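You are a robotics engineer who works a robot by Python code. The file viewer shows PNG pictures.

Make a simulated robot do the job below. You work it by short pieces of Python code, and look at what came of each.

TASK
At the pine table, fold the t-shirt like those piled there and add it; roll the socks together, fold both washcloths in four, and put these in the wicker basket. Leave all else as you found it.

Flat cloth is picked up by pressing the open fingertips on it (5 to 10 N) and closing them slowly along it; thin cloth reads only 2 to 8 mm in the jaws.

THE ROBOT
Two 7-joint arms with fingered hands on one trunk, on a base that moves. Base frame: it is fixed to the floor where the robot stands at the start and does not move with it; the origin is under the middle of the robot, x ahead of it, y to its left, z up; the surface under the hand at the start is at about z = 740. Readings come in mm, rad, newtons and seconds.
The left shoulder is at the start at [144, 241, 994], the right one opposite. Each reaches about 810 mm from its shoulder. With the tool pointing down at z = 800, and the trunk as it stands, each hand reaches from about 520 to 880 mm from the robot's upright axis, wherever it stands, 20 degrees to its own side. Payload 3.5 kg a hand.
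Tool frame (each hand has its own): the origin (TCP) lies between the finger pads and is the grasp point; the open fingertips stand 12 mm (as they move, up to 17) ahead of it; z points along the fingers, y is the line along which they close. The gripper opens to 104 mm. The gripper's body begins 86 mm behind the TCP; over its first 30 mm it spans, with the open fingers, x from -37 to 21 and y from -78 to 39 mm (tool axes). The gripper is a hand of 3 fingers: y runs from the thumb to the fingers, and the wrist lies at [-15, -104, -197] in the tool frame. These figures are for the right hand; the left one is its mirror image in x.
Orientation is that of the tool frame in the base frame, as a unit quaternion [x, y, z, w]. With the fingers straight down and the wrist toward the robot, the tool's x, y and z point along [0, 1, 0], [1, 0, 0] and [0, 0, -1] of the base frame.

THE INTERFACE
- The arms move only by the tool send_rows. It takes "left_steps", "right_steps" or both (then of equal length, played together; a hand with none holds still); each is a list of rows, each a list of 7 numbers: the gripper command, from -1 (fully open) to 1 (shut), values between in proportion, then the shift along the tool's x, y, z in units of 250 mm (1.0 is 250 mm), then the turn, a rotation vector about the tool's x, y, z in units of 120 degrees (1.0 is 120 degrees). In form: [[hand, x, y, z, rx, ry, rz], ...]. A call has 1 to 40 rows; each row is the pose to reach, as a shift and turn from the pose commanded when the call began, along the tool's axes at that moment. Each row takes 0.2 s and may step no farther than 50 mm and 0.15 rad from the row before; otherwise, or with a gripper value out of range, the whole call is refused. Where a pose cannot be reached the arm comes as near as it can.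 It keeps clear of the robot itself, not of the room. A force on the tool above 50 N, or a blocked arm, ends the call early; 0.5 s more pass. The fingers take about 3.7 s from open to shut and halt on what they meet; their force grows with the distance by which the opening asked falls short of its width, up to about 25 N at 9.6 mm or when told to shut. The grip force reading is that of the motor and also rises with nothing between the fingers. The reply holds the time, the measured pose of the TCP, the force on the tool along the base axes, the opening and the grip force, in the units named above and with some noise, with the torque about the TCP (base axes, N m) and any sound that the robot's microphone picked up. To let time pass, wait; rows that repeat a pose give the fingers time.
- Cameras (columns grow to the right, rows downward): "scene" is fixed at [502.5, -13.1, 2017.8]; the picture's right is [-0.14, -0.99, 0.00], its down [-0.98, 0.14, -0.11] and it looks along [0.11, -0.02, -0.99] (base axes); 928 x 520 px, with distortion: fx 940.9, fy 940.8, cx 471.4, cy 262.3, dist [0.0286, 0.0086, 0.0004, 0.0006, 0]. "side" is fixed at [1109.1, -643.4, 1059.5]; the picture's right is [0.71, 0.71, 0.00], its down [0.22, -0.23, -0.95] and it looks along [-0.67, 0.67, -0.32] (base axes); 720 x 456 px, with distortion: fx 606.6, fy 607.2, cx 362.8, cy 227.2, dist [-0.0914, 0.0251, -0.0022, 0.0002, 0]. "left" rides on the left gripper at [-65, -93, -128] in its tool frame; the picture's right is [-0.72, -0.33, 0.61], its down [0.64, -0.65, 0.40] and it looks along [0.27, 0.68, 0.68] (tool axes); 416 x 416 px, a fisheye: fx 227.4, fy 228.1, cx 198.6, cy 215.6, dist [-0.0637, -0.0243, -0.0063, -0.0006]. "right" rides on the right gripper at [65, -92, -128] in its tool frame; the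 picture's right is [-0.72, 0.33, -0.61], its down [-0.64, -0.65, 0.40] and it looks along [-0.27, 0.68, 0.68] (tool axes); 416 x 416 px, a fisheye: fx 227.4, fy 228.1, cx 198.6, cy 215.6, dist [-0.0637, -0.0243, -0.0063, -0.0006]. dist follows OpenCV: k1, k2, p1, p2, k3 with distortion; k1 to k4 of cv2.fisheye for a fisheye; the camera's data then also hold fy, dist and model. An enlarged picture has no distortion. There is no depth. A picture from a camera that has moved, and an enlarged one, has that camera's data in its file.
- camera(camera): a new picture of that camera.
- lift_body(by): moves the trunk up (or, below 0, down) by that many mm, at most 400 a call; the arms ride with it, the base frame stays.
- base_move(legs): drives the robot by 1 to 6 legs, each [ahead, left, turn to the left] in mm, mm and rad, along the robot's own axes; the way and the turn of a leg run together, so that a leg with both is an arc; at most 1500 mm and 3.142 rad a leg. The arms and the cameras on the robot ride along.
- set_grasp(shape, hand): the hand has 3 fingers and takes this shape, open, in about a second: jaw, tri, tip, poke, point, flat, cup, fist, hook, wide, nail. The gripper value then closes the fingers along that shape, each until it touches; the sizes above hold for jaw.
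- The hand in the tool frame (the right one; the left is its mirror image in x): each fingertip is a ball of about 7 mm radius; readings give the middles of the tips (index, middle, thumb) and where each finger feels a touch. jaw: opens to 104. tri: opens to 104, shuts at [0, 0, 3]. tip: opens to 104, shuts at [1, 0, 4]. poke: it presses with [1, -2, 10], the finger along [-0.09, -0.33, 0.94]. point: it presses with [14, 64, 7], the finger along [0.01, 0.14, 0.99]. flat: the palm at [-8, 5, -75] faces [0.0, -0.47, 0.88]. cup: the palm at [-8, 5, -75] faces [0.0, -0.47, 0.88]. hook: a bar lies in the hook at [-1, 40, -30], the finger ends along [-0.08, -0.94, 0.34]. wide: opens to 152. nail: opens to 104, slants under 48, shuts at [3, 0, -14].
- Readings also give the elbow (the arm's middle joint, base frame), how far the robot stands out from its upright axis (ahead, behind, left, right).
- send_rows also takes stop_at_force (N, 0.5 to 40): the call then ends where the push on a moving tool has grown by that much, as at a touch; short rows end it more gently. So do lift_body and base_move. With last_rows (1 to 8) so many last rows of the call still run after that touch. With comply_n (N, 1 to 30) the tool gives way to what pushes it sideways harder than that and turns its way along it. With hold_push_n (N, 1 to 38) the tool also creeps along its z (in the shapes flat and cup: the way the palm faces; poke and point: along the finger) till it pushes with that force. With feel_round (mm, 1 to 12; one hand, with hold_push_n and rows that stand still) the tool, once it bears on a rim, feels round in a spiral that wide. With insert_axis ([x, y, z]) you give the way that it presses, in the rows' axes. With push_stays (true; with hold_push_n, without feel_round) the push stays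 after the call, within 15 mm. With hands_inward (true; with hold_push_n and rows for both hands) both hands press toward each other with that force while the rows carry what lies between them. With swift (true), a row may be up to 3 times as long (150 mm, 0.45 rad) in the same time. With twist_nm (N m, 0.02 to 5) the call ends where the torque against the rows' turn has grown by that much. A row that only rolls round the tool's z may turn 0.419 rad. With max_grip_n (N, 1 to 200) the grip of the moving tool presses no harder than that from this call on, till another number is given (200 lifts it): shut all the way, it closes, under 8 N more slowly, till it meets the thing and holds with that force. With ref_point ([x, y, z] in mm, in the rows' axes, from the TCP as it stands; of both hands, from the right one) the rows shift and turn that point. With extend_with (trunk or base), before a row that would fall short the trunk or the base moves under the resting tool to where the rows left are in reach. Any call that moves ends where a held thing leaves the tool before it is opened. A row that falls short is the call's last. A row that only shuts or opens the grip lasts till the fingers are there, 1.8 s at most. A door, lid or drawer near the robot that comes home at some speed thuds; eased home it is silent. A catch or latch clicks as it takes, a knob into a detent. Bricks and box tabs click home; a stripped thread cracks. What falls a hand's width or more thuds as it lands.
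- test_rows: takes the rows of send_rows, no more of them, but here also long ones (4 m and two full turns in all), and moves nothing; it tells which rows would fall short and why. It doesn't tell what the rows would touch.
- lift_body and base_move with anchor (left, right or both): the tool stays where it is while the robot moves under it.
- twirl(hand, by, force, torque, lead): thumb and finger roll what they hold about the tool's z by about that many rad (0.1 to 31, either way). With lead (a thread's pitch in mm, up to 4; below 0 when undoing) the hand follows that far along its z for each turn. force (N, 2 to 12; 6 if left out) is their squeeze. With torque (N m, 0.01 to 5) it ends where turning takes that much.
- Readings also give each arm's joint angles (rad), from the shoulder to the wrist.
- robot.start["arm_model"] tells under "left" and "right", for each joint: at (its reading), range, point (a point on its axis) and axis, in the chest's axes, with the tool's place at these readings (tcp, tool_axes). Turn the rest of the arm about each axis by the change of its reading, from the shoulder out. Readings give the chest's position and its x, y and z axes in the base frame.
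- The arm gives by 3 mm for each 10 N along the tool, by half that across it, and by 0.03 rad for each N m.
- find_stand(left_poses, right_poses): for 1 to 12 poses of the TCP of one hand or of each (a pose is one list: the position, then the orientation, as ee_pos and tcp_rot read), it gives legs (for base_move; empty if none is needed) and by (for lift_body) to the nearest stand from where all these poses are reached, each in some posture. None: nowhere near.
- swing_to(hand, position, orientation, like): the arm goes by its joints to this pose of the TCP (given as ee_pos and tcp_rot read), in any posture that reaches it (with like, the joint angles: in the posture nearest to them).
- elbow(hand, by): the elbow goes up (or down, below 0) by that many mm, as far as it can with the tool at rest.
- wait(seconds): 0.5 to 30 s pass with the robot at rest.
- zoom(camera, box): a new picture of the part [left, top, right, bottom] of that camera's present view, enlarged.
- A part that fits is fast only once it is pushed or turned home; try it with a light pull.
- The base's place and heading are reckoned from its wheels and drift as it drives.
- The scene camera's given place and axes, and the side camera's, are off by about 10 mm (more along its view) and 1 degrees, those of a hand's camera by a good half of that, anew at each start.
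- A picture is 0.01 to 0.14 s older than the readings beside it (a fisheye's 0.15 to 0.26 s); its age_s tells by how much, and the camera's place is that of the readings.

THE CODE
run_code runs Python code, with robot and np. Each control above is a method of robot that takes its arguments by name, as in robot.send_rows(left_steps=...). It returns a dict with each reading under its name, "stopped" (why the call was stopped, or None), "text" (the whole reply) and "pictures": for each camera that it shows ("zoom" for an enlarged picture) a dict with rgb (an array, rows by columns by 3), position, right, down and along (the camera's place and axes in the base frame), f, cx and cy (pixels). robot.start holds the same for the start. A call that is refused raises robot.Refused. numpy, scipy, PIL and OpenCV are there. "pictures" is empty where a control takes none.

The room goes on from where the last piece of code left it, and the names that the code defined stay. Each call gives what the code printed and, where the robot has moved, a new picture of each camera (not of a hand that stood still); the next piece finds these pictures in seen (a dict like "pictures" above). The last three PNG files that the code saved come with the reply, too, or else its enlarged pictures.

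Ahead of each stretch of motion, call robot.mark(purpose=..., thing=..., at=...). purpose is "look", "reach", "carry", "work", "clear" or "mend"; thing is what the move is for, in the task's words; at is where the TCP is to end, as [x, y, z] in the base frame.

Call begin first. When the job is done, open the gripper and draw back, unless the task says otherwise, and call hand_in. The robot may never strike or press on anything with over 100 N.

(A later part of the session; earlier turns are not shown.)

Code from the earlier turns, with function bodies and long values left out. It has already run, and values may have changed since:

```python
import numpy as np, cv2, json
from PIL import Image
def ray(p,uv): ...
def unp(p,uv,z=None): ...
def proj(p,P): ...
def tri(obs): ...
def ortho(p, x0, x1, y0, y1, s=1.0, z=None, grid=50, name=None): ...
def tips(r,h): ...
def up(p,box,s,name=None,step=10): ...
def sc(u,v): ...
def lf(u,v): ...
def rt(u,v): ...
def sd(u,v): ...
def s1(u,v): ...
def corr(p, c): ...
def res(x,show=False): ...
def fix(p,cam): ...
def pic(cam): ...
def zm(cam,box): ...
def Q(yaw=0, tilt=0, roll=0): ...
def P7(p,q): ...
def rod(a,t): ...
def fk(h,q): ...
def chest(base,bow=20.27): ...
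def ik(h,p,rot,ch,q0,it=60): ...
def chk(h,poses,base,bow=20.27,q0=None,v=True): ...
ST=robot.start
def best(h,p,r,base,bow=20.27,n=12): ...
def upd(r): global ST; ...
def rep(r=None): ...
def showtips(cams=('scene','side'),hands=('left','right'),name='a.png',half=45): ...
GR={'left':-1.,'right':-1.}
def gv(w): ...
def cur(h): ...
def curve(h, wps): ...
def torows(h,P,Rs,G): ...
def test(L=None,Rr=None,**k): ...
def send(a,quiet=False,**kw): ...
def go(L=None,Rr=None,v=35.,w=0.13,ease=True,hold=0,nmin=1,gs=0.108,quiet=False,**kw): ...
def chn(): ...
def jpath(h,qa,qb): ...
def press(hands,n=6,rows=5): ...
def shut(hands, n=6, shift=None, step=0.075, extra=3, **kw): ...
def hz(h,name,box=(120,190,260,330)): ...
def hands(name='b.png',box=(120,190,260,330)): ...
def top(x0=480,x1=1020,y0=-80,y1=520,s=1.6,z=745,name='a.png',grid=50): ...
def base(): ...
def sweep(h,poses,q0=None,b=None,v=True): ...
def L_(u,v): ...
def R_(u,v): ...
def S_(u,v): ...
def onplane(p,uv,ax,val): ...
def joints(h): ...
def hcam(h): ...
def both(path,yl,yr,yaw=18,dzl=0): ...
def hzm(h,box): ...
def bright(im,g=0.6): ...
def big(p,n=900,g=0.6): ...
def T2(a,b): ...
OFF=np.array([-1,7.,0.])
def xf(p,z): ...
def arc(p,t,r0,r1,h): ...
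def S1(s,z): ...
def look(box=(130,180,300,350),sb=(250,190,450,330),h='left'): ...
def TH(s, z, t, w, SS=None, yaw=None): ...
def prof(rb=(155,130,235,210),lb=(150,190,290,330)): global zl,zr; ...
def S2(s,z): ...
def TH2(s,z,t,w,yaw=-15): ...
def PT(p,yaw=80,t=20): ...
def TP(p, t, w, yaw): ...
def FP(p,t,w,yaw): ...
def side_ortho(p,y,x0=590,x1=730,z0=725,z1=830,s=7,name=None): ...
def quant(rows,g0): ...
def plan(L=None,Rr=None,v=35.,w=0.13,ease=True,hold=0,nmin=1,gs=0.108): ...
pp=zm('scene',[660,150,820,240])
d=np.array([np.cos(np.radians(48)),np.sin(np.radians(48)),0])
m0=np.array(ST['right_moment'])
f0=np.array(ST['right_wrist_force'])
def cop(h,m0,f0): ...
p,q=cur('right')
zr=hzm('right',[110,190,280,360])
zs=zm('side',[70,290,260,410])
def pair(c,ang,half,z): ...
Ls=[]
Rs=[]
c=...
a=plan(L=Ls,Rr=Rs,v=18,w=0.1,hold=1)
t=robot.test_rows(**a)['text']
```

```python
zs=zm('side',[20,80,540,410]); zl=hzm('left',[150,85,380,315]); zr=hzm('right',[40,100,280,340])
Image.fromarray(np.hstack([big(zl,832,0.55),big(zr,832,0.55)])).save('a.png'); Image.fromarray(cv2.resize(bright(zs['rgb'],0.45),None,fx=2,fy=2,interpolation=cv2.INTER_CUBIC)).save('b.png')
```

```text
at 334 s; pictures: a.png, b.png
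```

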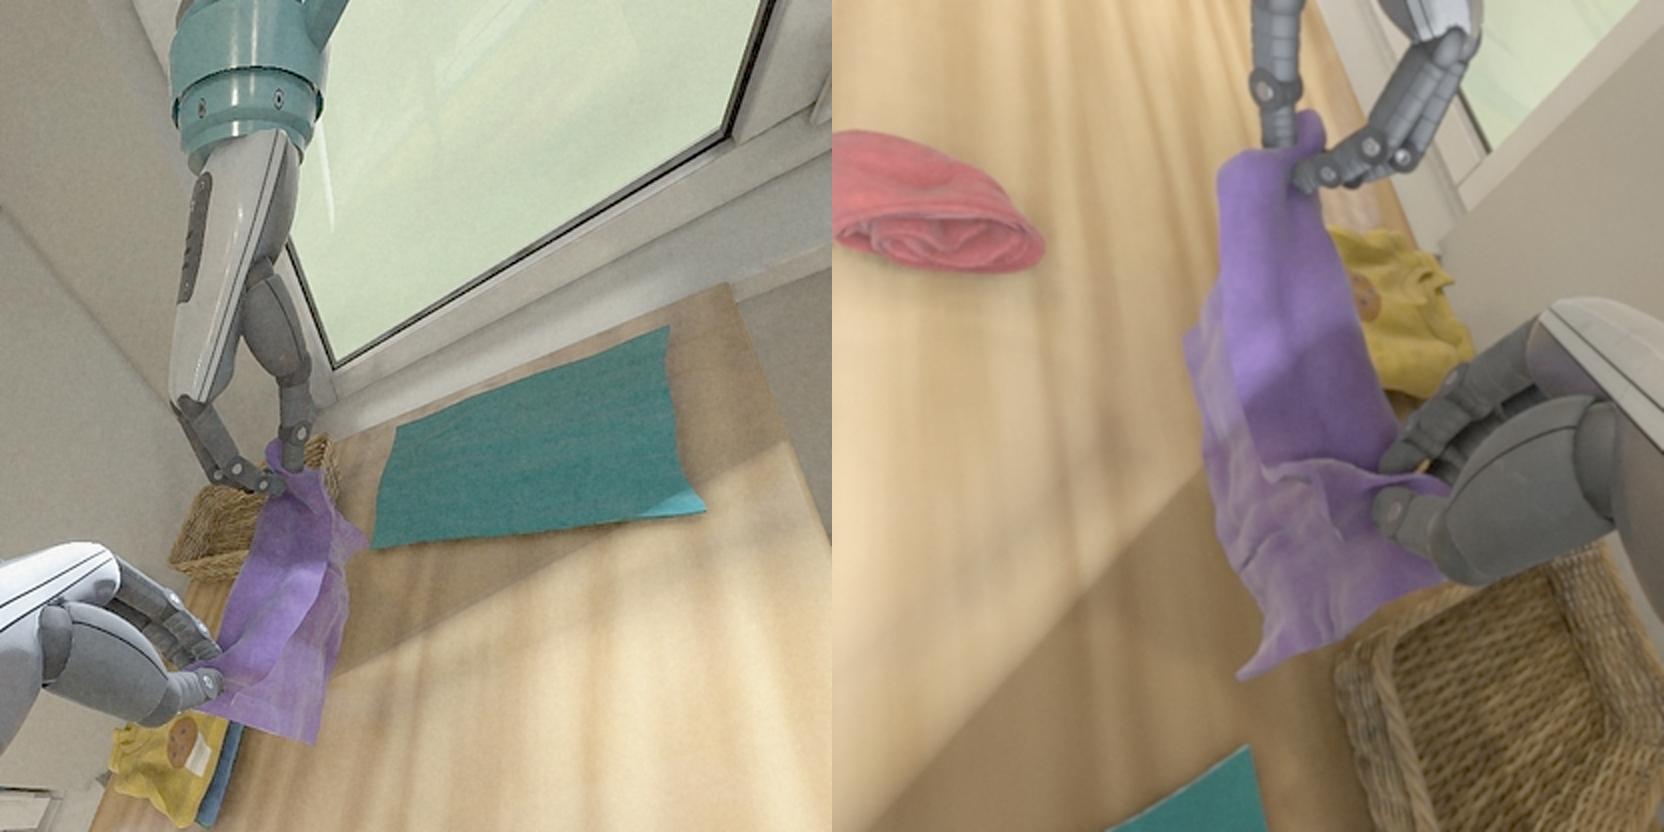

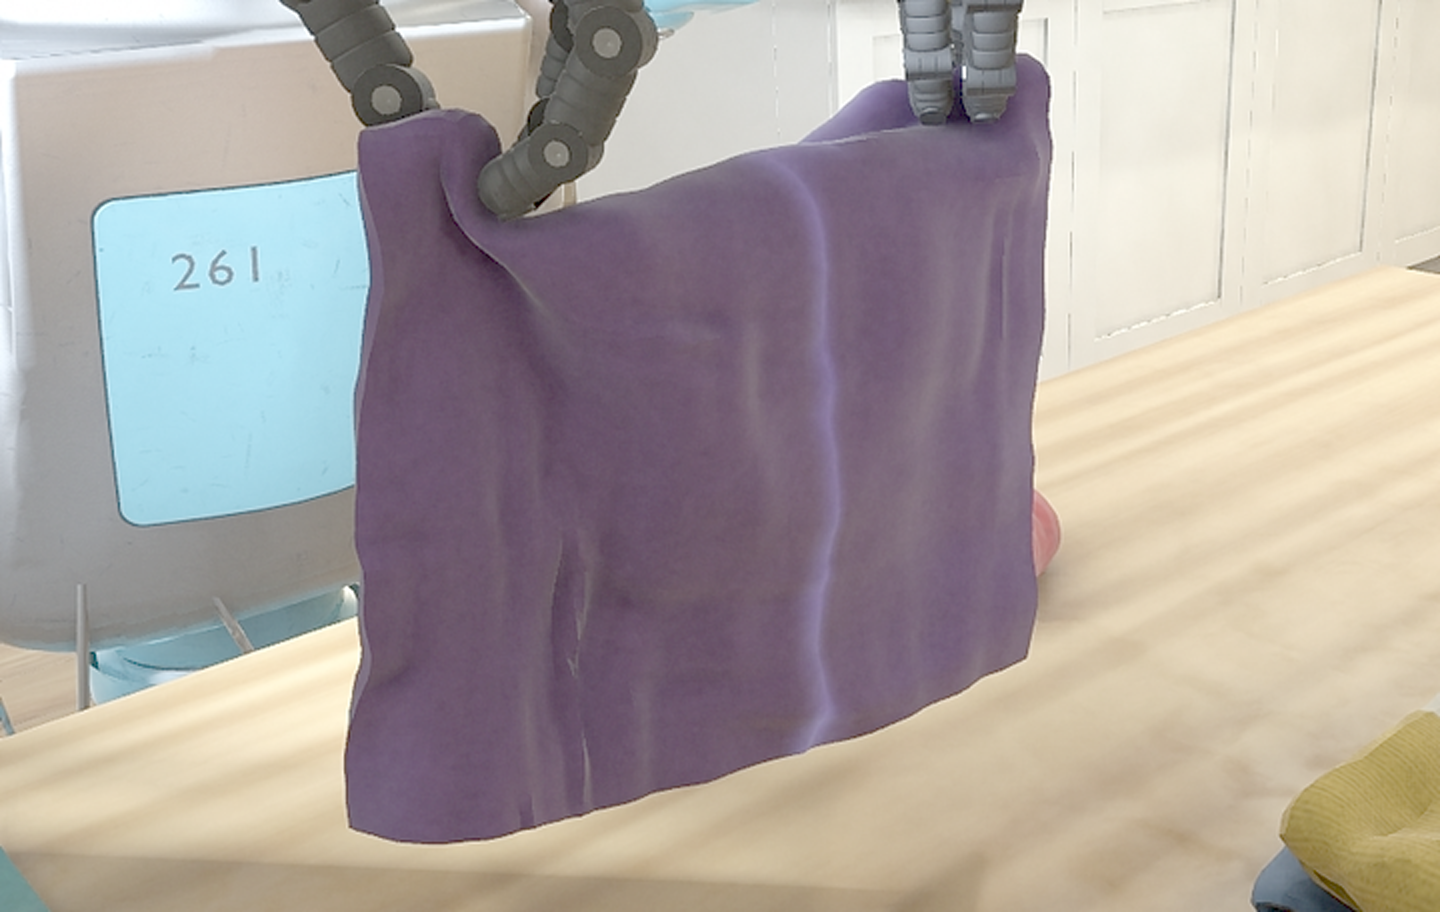

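```python
print('C',tri([(zs,np.array([350,827])/2),(zl,np.array([368,546])/2),(zr,np.array([408,680])/2)]))
print('D',tri([(zs,np.array([1027,657])/2),(zl,np.array([315,745])/2),(zr,np.array([352,335])/2)]))
print('green',np.round(unp(zl,np.array([[669,325],[706,512],[372,548],[397,428]])/2,744)))
print('table corner',np.round(unp(zl,np.array([[728,283]])/2,740)))
```

```text
C (array([ 739.96 , -498.05 ,  812.993]), [1.0, 2.3, 2.3])
D (array([ 763.156, -262.887,  784.561]), [1.8, 3.2, 1.5])
green [[ 509. -789.  744.]
 [ 510. -539.  744.]
 [ 760. -545.  744.]
 [ 760. -788.  744.]]
table corner [[ 473. -826.  740.]]
at 334 s; pictures: none, as the robot has not moved
```

```python
robot.mark(purpose='work',thing='purple washcloth',at=[632,-445,772])
Ls=[([795,-281,985],Q(-42,2),1)];Rs=[([795,-445,955],Q(42,2),1)]
for ph,dr in((88,0),(72,0),(55,0),(38,3),(22,9),(12,14)):
    s,c=np.sin(np.radians(ph)),np.cos(np.radians(ph))
    Ls.append(([820-dr-202*c,-280,746+200*s*(1 if ph>80 else .96)],Q(-42,2+4*c),1)); Rs.append(([820-dr-170*c,-445,748+168*s*(1 if ph>80 else .96)],Q(42,2+4*c),1))
Ls.append(([608,-280,770],Q(-42,4),1)); Rs.append(([639,-445,770],Q(42,4),1))
a=plan(L=Ls,Rr=Rs,v=22,w=0.1)
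t=robot.test_rows(**a)['text']; print(t[:200],len(a['left_steps']))
if 'every row' in t:
    send(a)
    top(520,900,-560,-180,2.4,745,'a.png')
    zs=zm('side',[60,230,420,456]); Image.fromarray(cv2.resize(bright(zs['rgb'],0.5),None,fx=2,fy=2,interpolation=cv2.INTER_CUBIC)).save('b.png')
    zl=hzm('left',[110,80,350,320]); zr=hzm('right',[60,90,300,330]); Image.fromarray(np.hstack([big(zl,832,0.55),big(zr,832,0.55)])).save('c.png')
```

```text
every row is in reach
left fingertips at the last pose, as now bent (base frame): [[612.0, -297.0, 768.0], [624.0, -286.0, 768.0], [603.0, -282.0, 769.0]]
right fingertips at the last pose, as now ben 20
t 338.5 stopped None base [79.7, -295.9, -0.001] chest [207.9, -297.6, 1001.0]
  left [608.1, -286.1, 769.6] w 10.5 gf 14.0 F [-0.2, -0.7, 0.2] q [ 1.88  0.57 -1.65  2.12  0.9  -1.05  1.  ] elb [497.0, 81.0, 981.0]
  right [638.9, -451.2, 770.8] w 13.0 gf 13.6 F [-0.8, 0.4, -0.3] q [ 1.78  1.   -1.52  2.1   1.17 -0.9   0.48] elb [411.0, -777.0, 969.0]
  >> left joints allow a turn about the tool's z of: [3.491, -2.094] | right joints allow a turn about the tool's z of: [2.443, -3.316]
at 338 s; pictures: scene, right, left, side, a.png, b.png, c.png
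```

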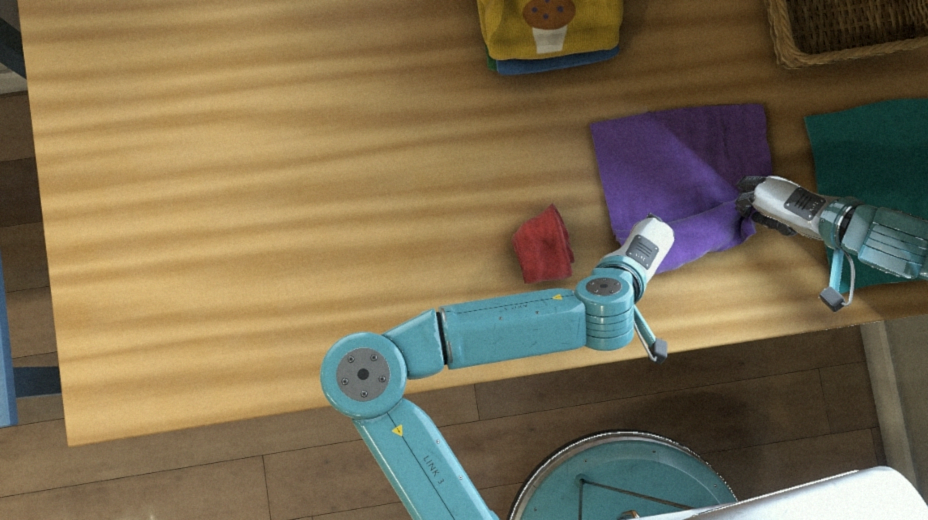

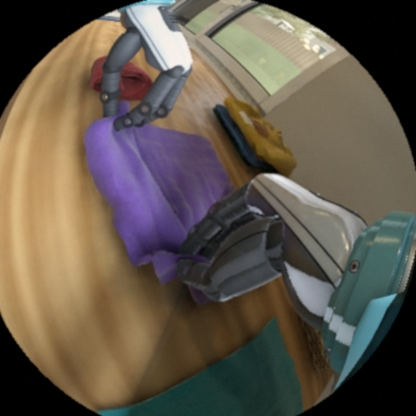

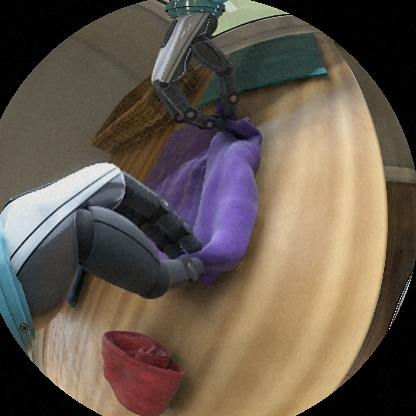

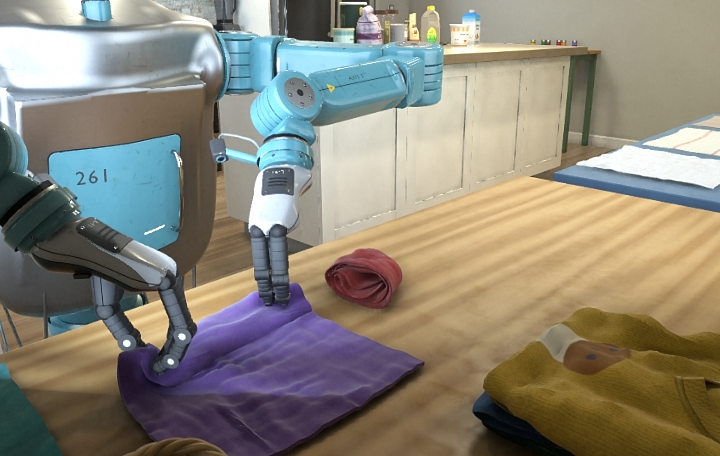

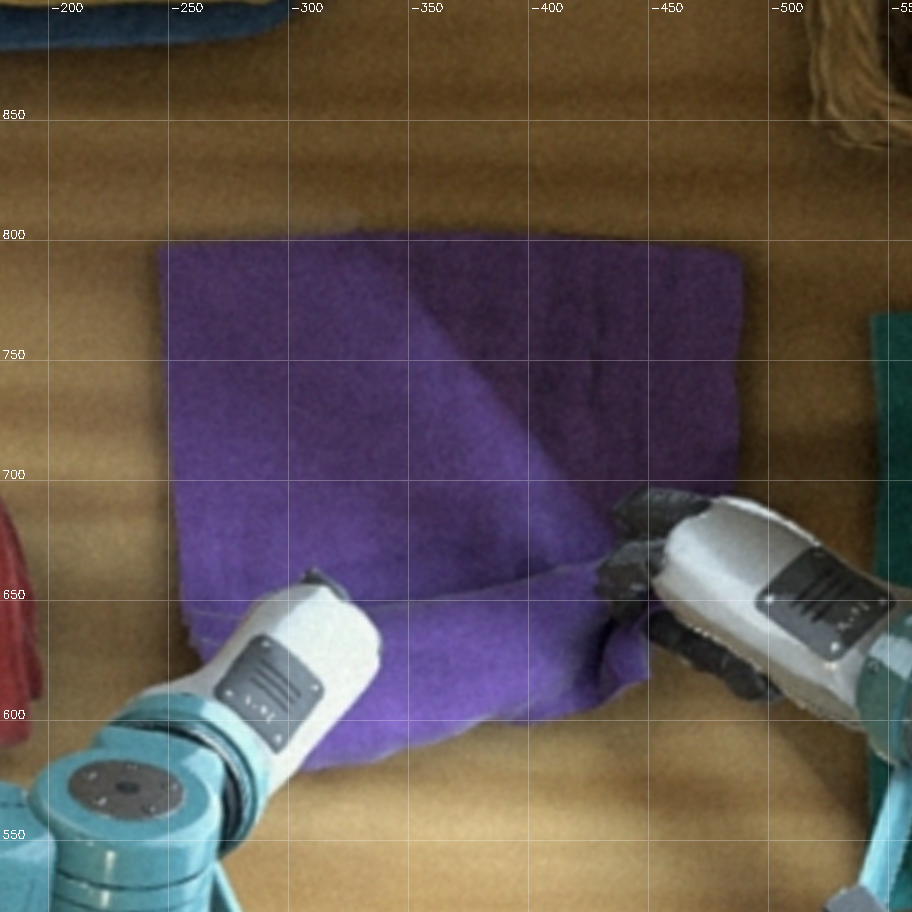

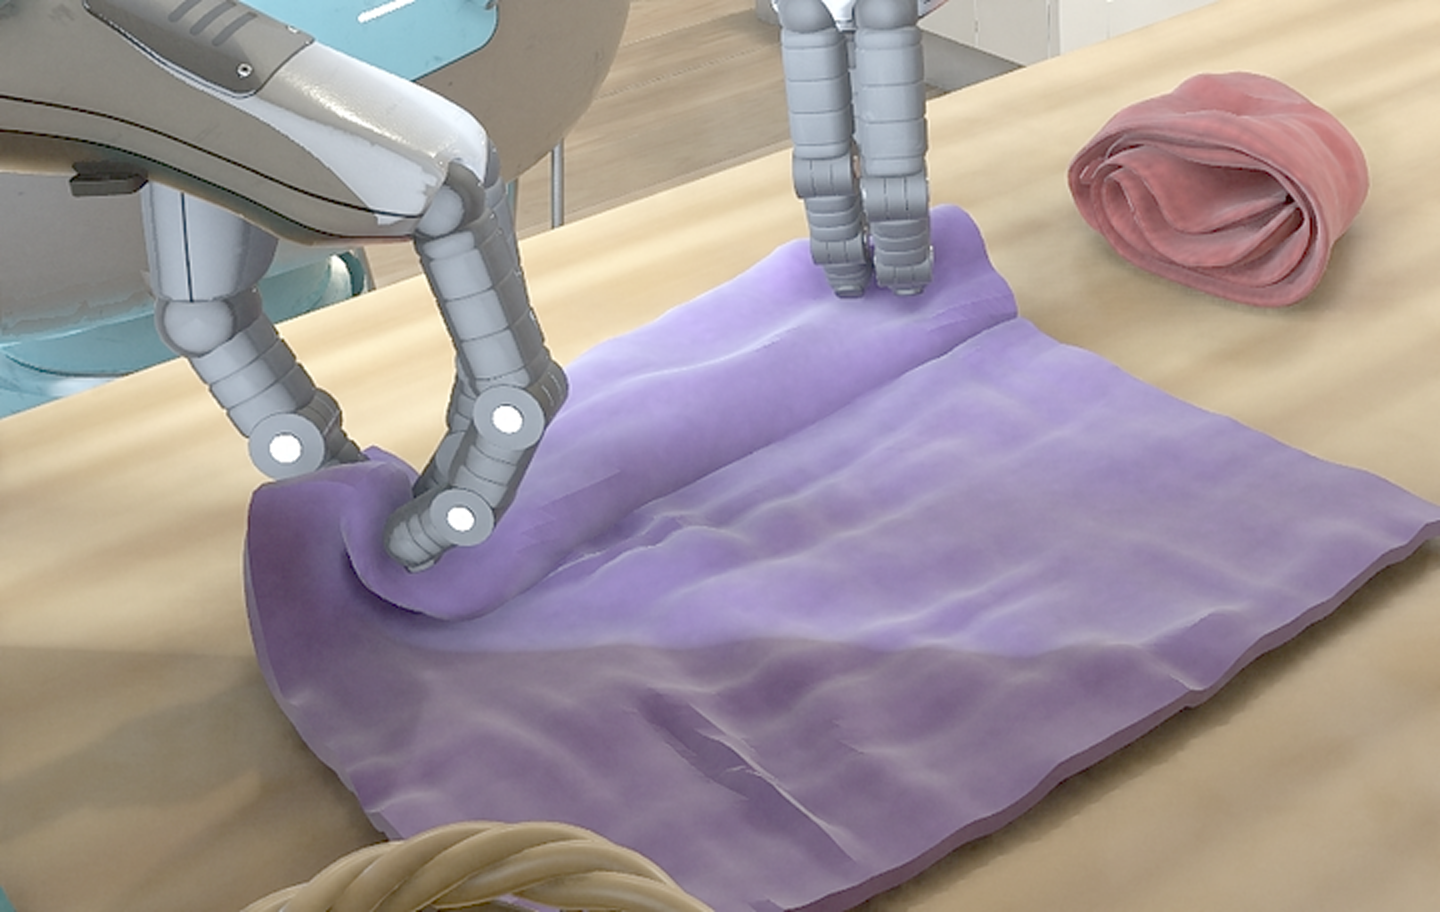

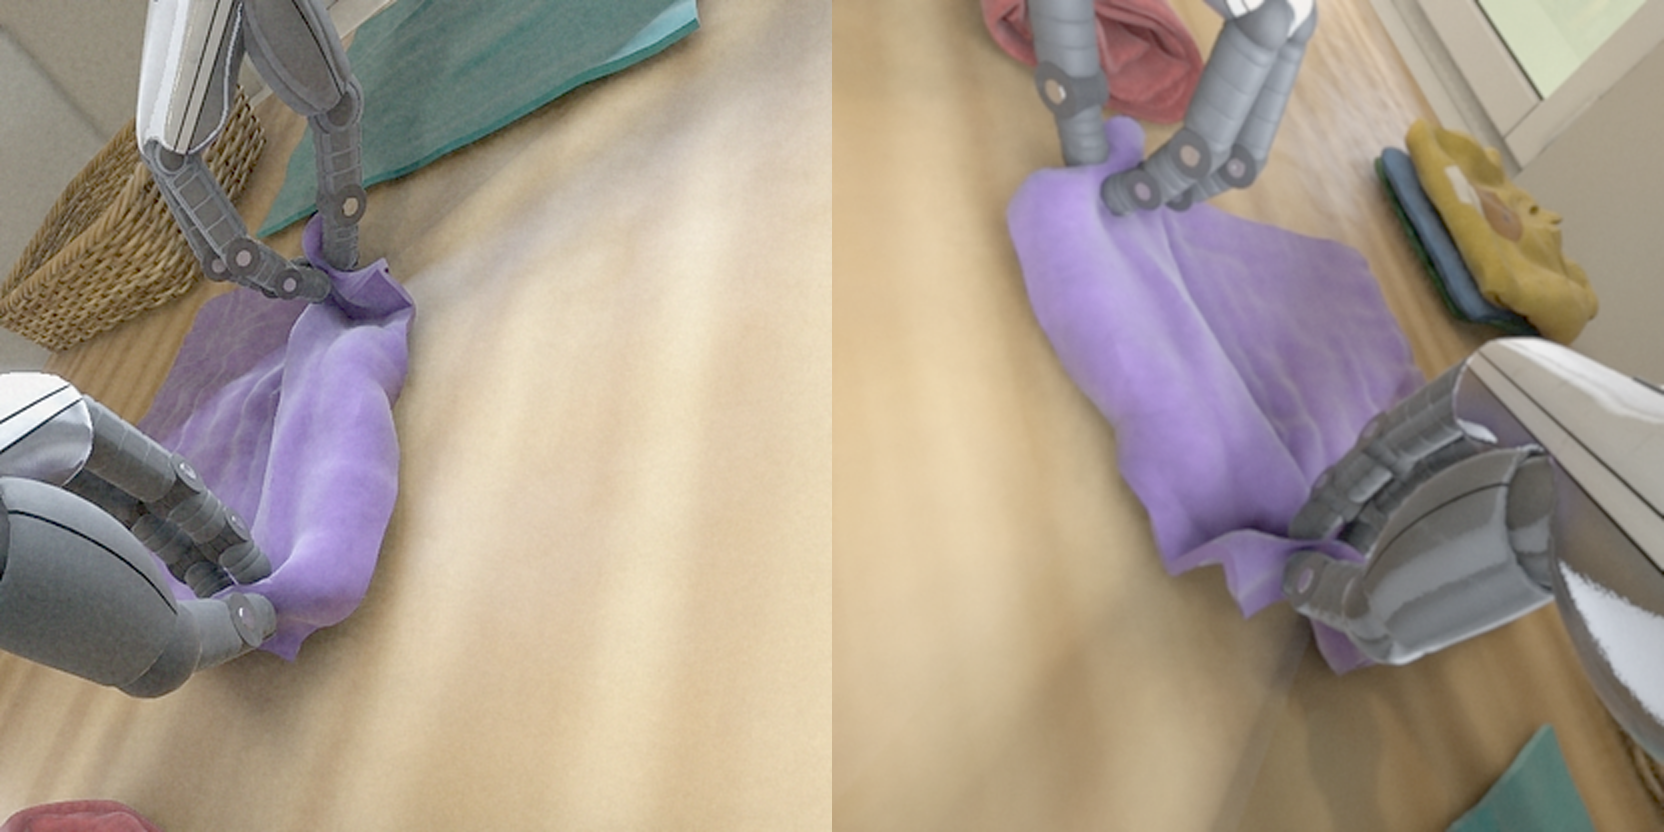

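```python
robot.mark(purpose='clear',thing='purple washcloth',at=[612,-467,785])
dl=np.array([np.cos(np.radians(-42)),np.sin(np.radians(-42)),0]); dr=np.array([np.cos(np.radians(42)),np.sin(np.radians(42)),0])
pl0=np.array([604,-277,0.]); pr0=np.array([634,-448,0.])
go(L=[(pl0+[0,0,760],Q(-42,3),gv(3))],Rr=[(pr0+[0,0,763],Q(42,5),gv(3))],v=10,quiet=True)
go(L=[(pl0-dl*12+[0,0,759],Q(-42,2),gv(30)),(pl0-dl*24+[0,0,761],Q(-42,2),gv(46)),(pl0-dl*26+[0,0,790],Q(-38,2),gv(46))],
   Rr=[(pr0-dr*12+[0,0,762],Q(42,5),gv(30)),(pr0-dr*28+[0,0,762],Q(42,4),gv(46)),(pr0-dr*32+[0,0,792],Q(38,2),gv(46))],v=12)
def views(sb=(60,230,420,456),lb=(110,80,350,320),rb=(60,90,300,330),t=(520,900,-560,-180)):
    global zs,zl,zr,pp
    pp=zm('scene',[560,70,928,330]) ; ortho(pp,*t,2.4,745,50,'a.png'); Image.fromarray(bright(np.array(Image.open('a.png')),0.6)).save('a.png')
    zs=zm('side',list(sb)); Image.fromarray(cv2.resize(bright(zs['rgb'],0.5),None,fx=2,fy=2,interpolation=cv2.INTER_CUBIC)).save('b.png')
    zl=hzm('left',list(lb)); zr=hzm('right',list(rb)); Image.fromarray(np.hstack([big(zl,832,0.55),big(zr,832,0.55)])).save('c.png')
views(lb=(110,110,350,350),rb=(60,110,300,350))
```

```text
t 342.2 stopped None base [79.7, -295.9, -0.001] chest [207.9, -297.6, 1000.9]
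  left [585.5, -265.8, 790.1] w 43.0 gf 0.1 F [0.4, -0.4, -0.6] q [ 1.94  0.62 -1.63  2.22  0.97 -1.16  1.08] elb [490.0, 93.0, 998.0]
  right [611.5, -477.1, 791.1] w 46.2 gf 0.0 F [-0.5, 0.2, -1.2] q [ 1.81  1.11 -1.48  2.23  1.19 -0.99  0.55] elb [384.0, -796.0, 978.0]
  >> left joints allow a turn about the tool's z of: [3.665, -2.094] | right joints allow a turn about the tool's z of: [2.269, -3.491]
at 342 s; pictures: scene, right, left, side, a.png, b.png, c.png
```

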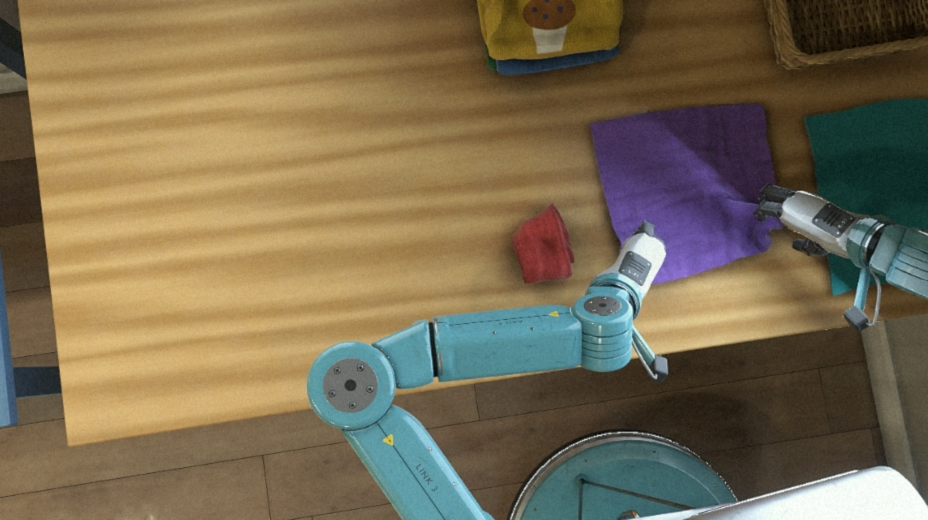

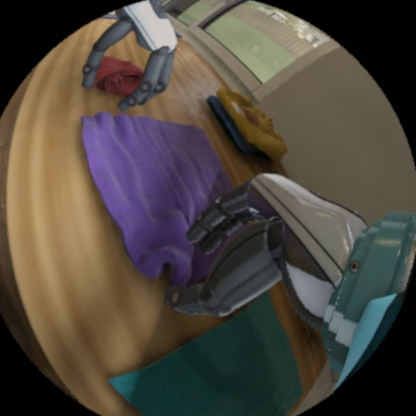

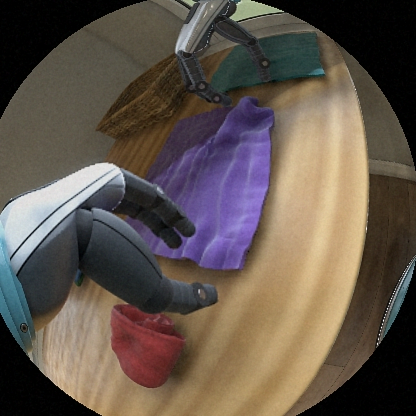

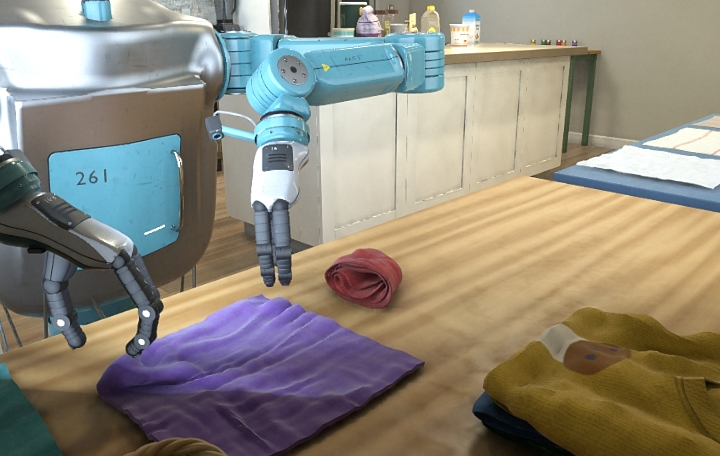

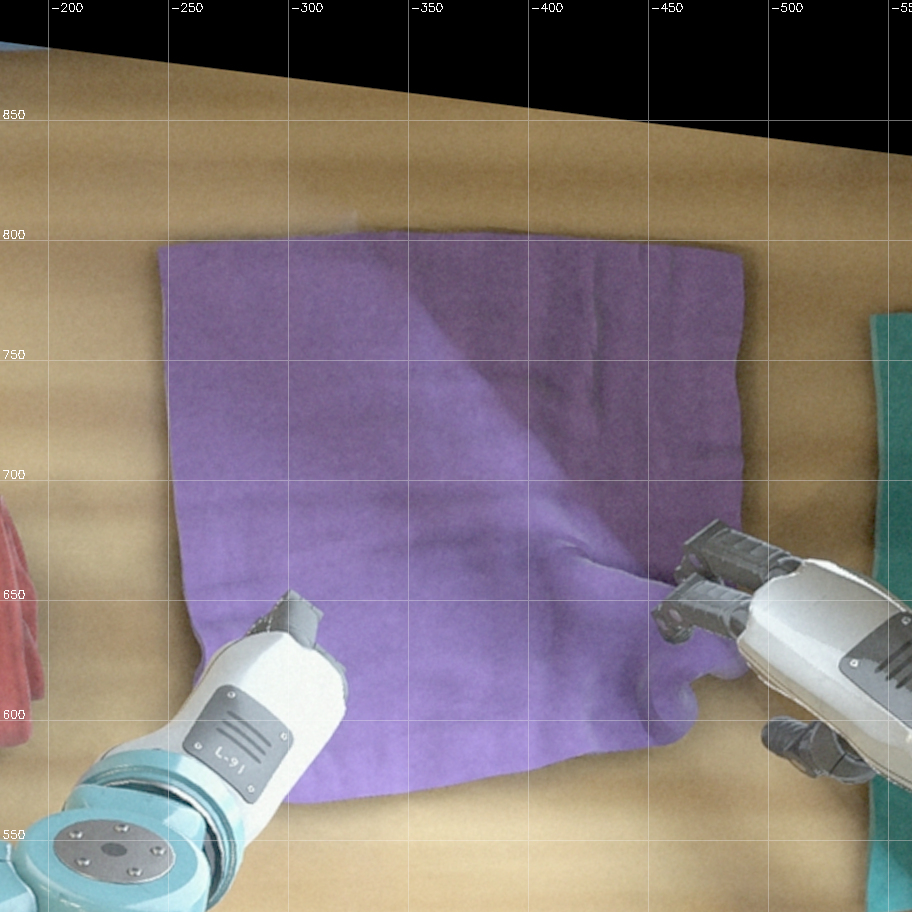

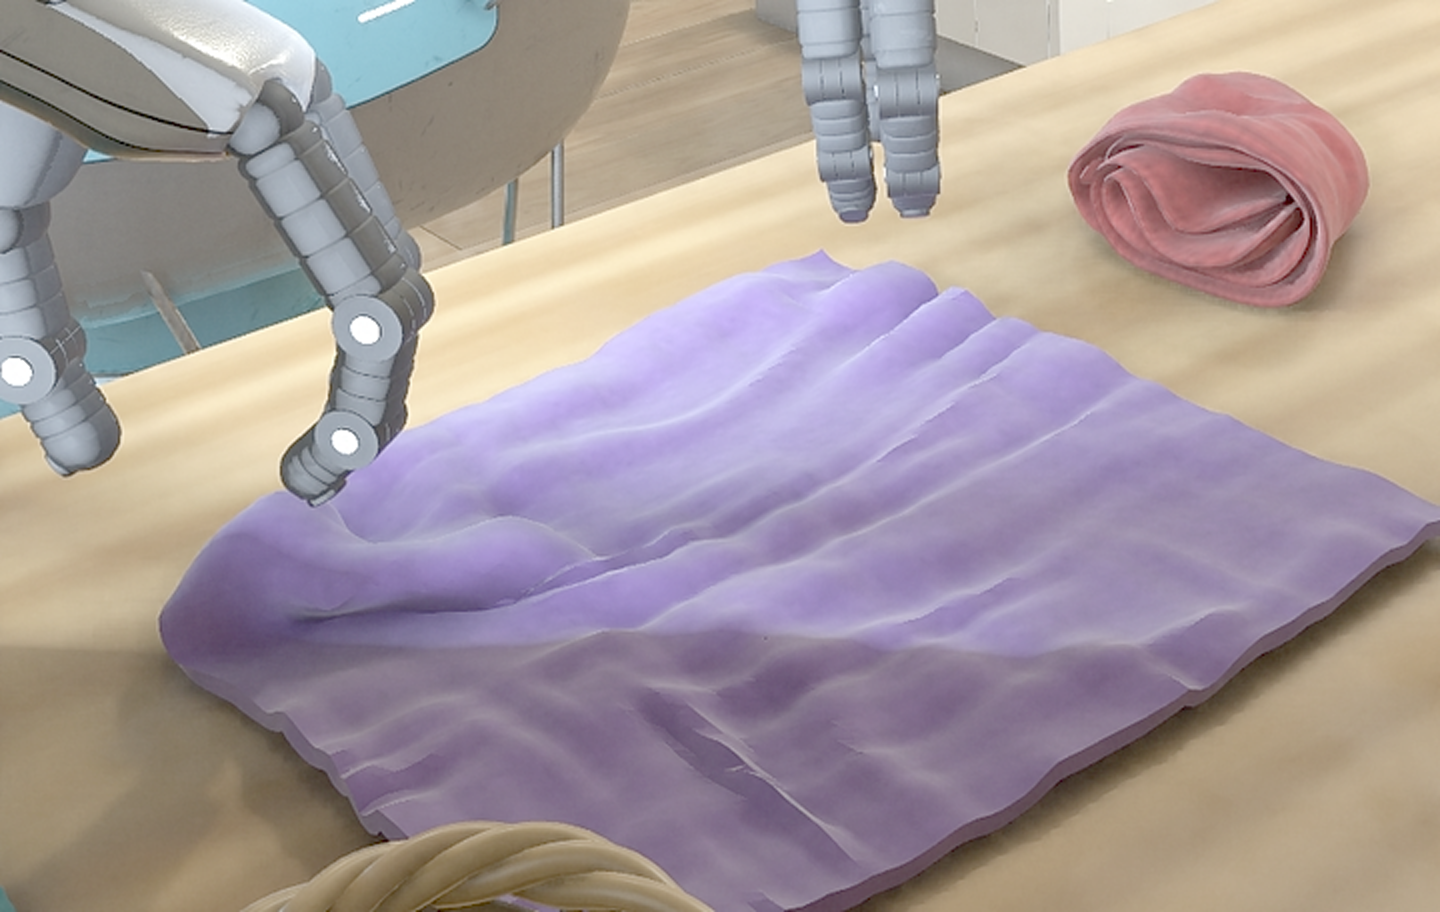

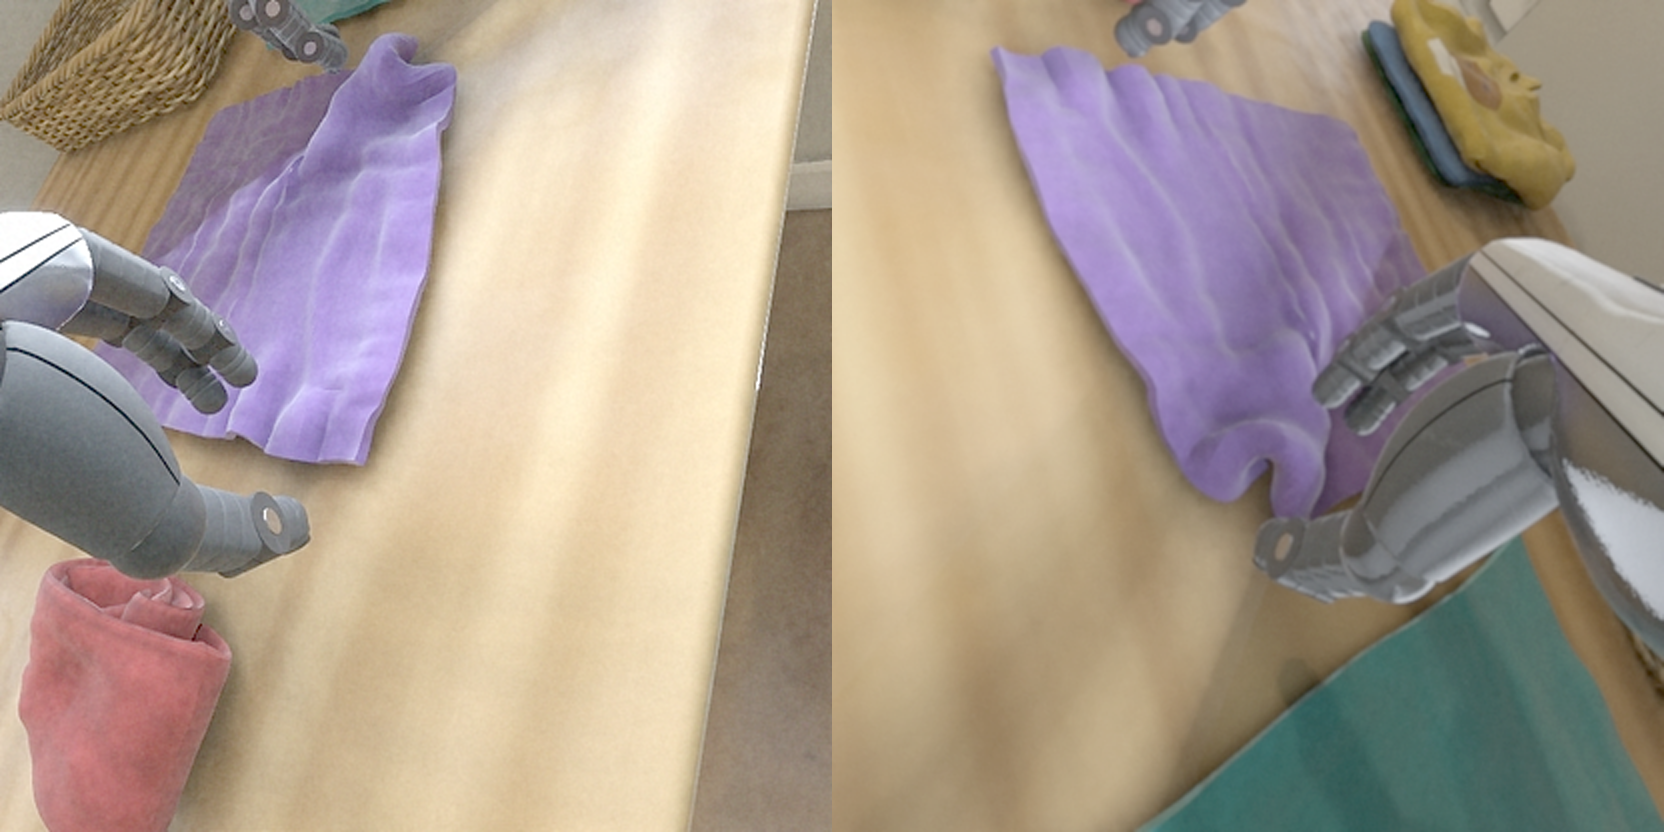

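```python
zr=hzm('right',[135,215,225,305]); zl=hzm('left',[215,75,295,155]); Image.fromarray(np.hstack([big(zl,900,0.55),big(zr,900,0.55)])).save('c.png')
pp=zm('scene',[700,170,840,270]); ortho(pp,550,690,-520,-380,6,750,20,'a.png'); i1=bright(np.array(Image.open('a.png')),0.6)
ortho(zr,550,690,-520,-380,6,750,20,'a.png'); i2=bright(np.array(Image.open('a.png')),0.7); Image.fromarray(np.hstack([i1,i2])).save('a.png')
zs=zm('side',[80,335,200,411]); Image.fromarray(cv2.resize(bright(zs['rgb'],0.5),None,fx=2,fy=2,interpolation=cv2.INTER_CUBIC)).save('b.png')
```

```text
at 342 s; pictures: c.png, a.png, b.png
```

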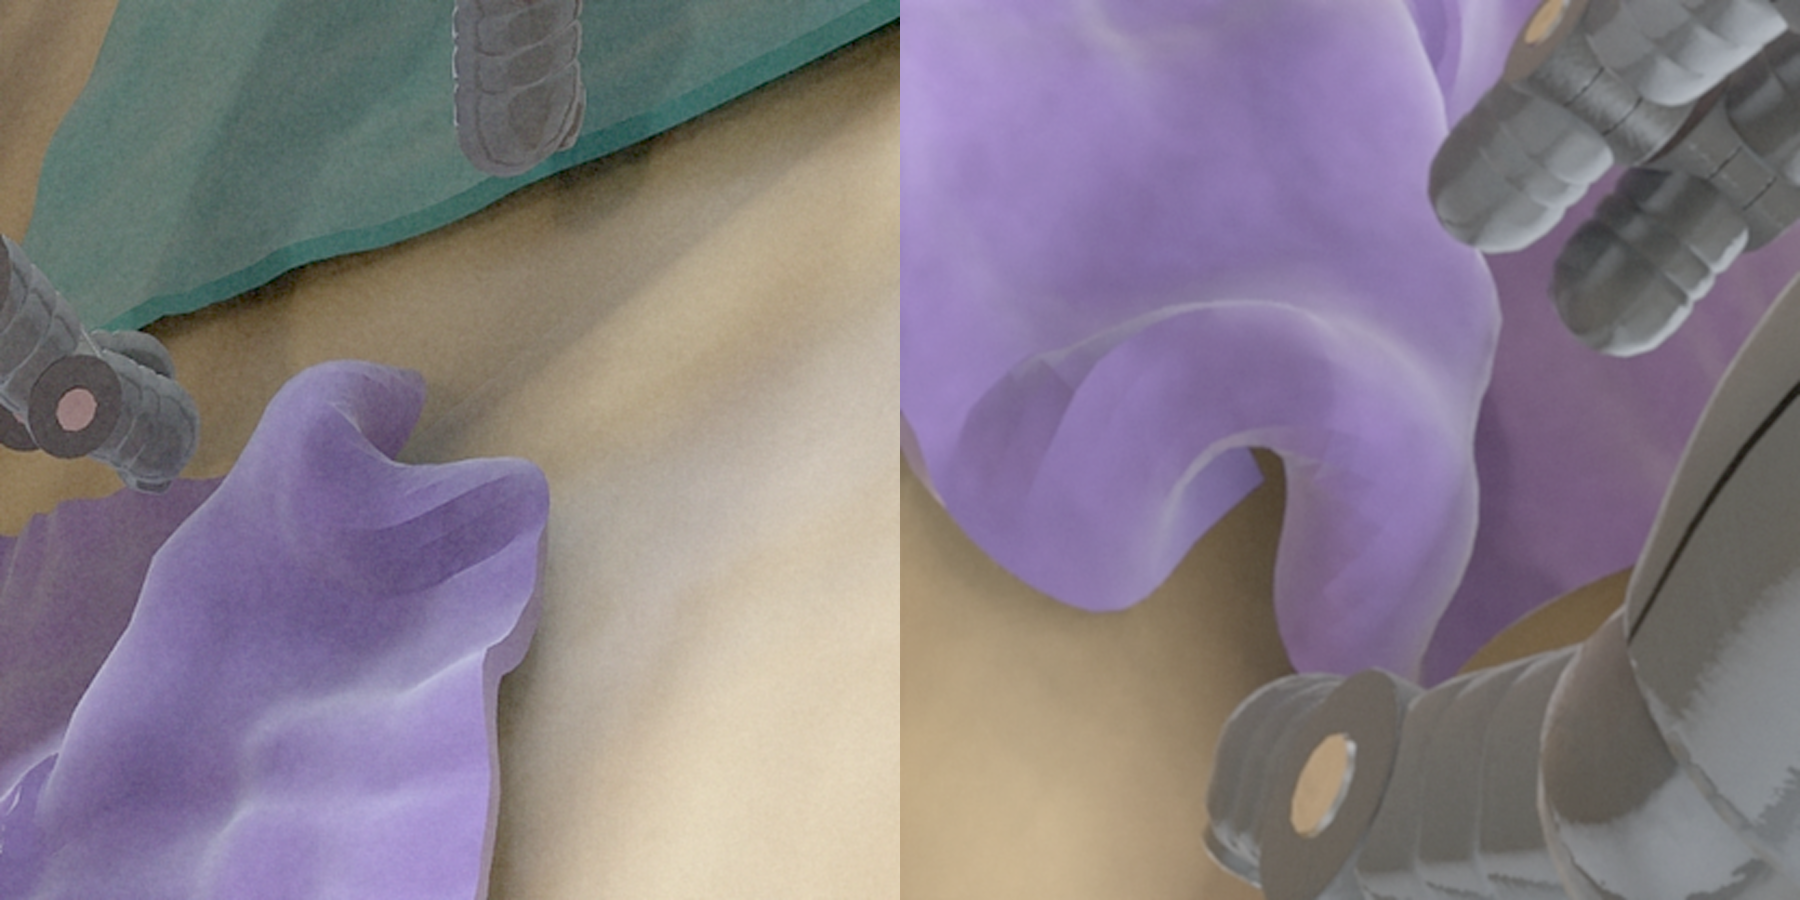

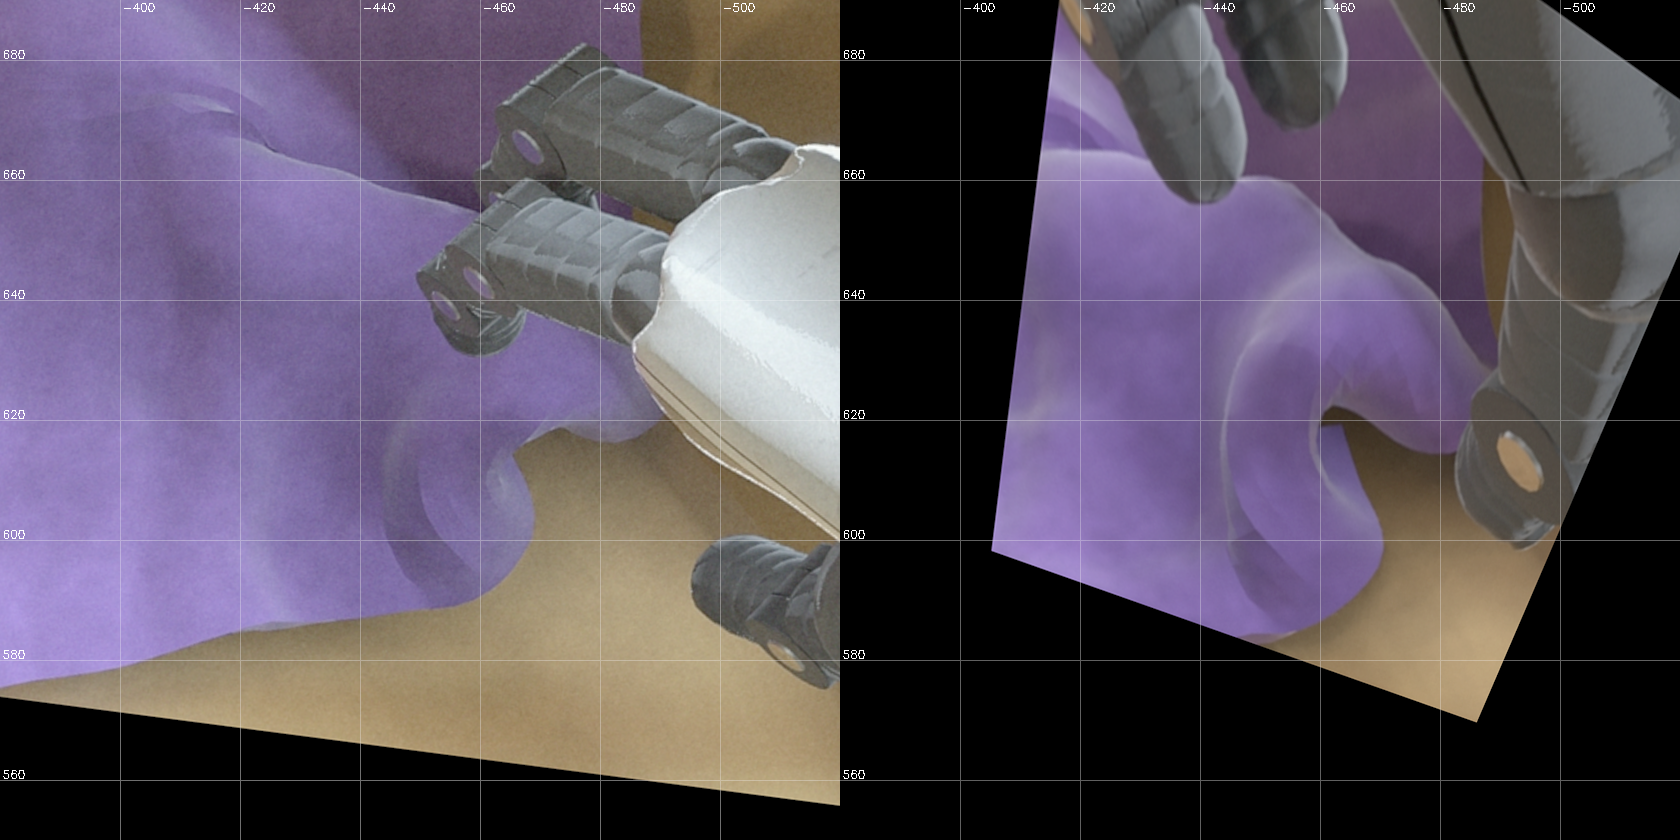

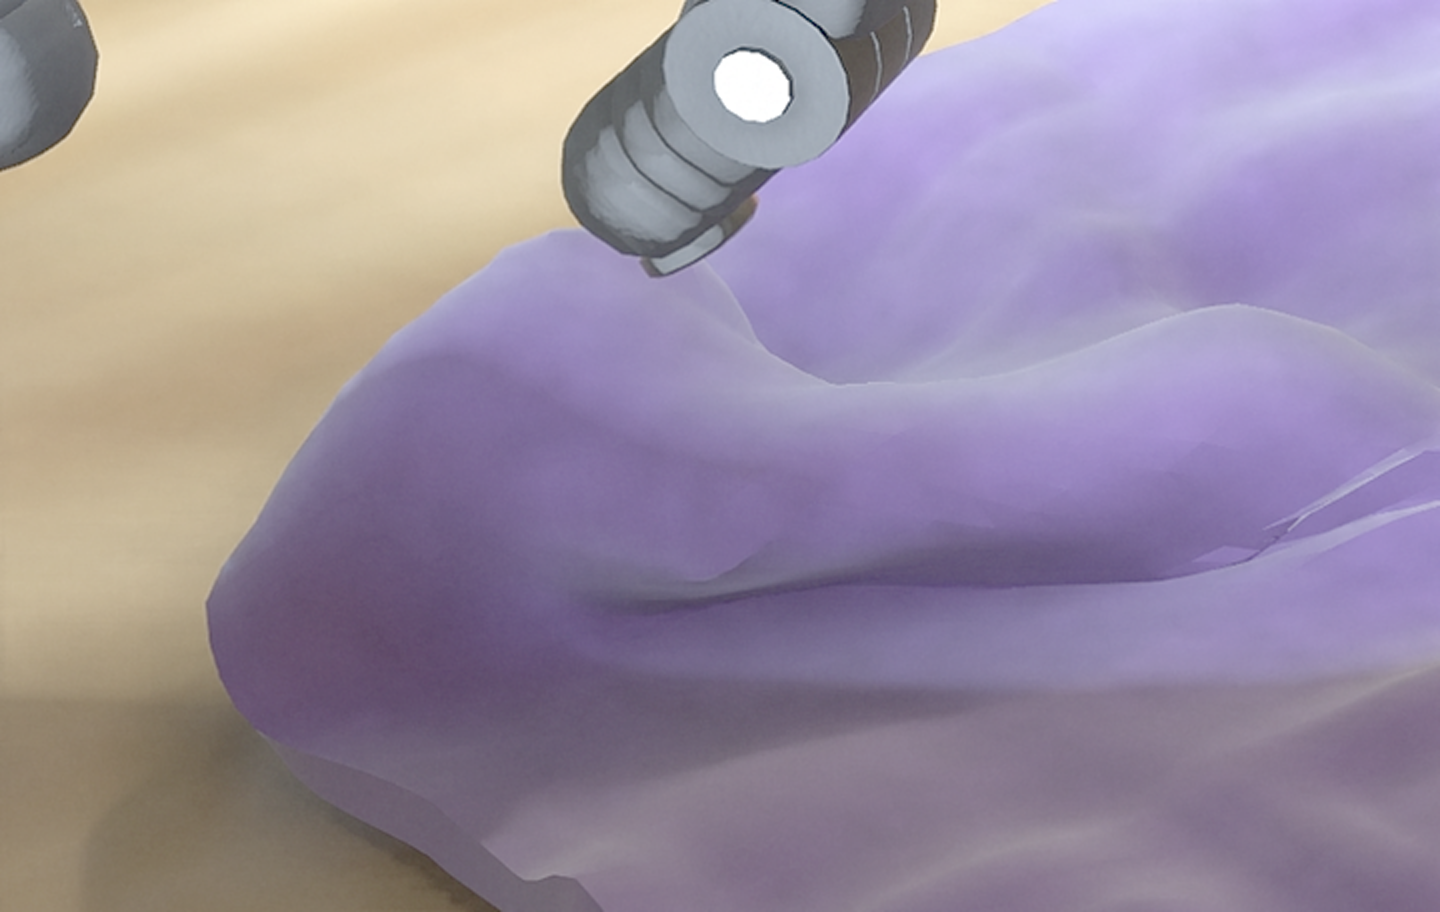

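```python
robot.mark(purpose='reach',thing='purple washcloth',at=[617,-422,755])
tl=TP([571,-290,760],1,43,-18); tr=TP([590,-430,763],1,43,18)
up=np.array([0,0,18.])
a=plan(L=[(tl[0]+up,tl[1],gv(46)),(tl[0],tl[1],gv(46))],Rr=[(tr[0]+up+[0,-6,6],Q(22,1),gv(46)),(tr[0],tr[1],gv(46))],v=18)
t=robot.test_rows(**a)['text']; print(t[:200],len(a['left_steps']))
if 'every row' in t:
    send(a); print(tips(ST,'left')+OFF,tips(ST,'right')+OFF)
    zl=hzm('left',[130,180,290,340]); zr=hzm('right',[110,180,280,350]); Image.fromarray(np.hstack([big(zl,832,0.55),big(zr,832,0.55)])).save('c.png')
    ortho(zl,540,660,-350,-240,6,746,20,'a.png'); i1=bright(np.array(Image.open('a.png')),0.7); ortho(zr,540,660,-500,-370,6,746,20,'a.png'); i2=bright(np.array(Image.open('a.png')),0.7)
    Image.fromarray(np.hstack([i1,i2])).save('a.png')
```

```text
every row is in reach
left fingertips at the last pose, as now bent (base frame): [[627.0, -321.0, 760.0], [632.0, -305.0, 760.0], [570.0, -297.0, 760.0]]
right fingertips at the last pose, as now ben 6
t 343.9 stopped None base [79.7, -295.9, -0.001] chest [208.0, -297.6, 1000.6]
  left [599.8, -306.4, 763.6] w 43.0 gf 0.1 F [0.0, -0.6, 0.6] q [ 1.89  0.35 -1.66  2.09  0.83 -1.43  1.5 ] elb [520.0, 20.0, 981.0]
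  right [618.4, -427.7, 767.1] w 46.2 gf 0.1 F [-0.4, -0.2, 0.0] q [ 1.78  0.84 -1.53  2.25  0.86 -1.29  1.17] elb [446.0, -745.0, 963.0]
  >> left joints allow a turn about the tool's z of: [3.84, -1.396] | right joints allow a turn about the tool's z of: [1.92, -3.84]
[[ 626.122 -314.59   760.428]
 [ 630.783 -297.496  760.011]
 [ 569.971 -289.924  760.177]] [[ 644.79  -405.516  763.446]
 [ 648.956 -421.408  762.622]
 [ 587.572 -430.365  763.748]]
at 344 s; pictures: scene, right, left, side, c.png, a.png
```

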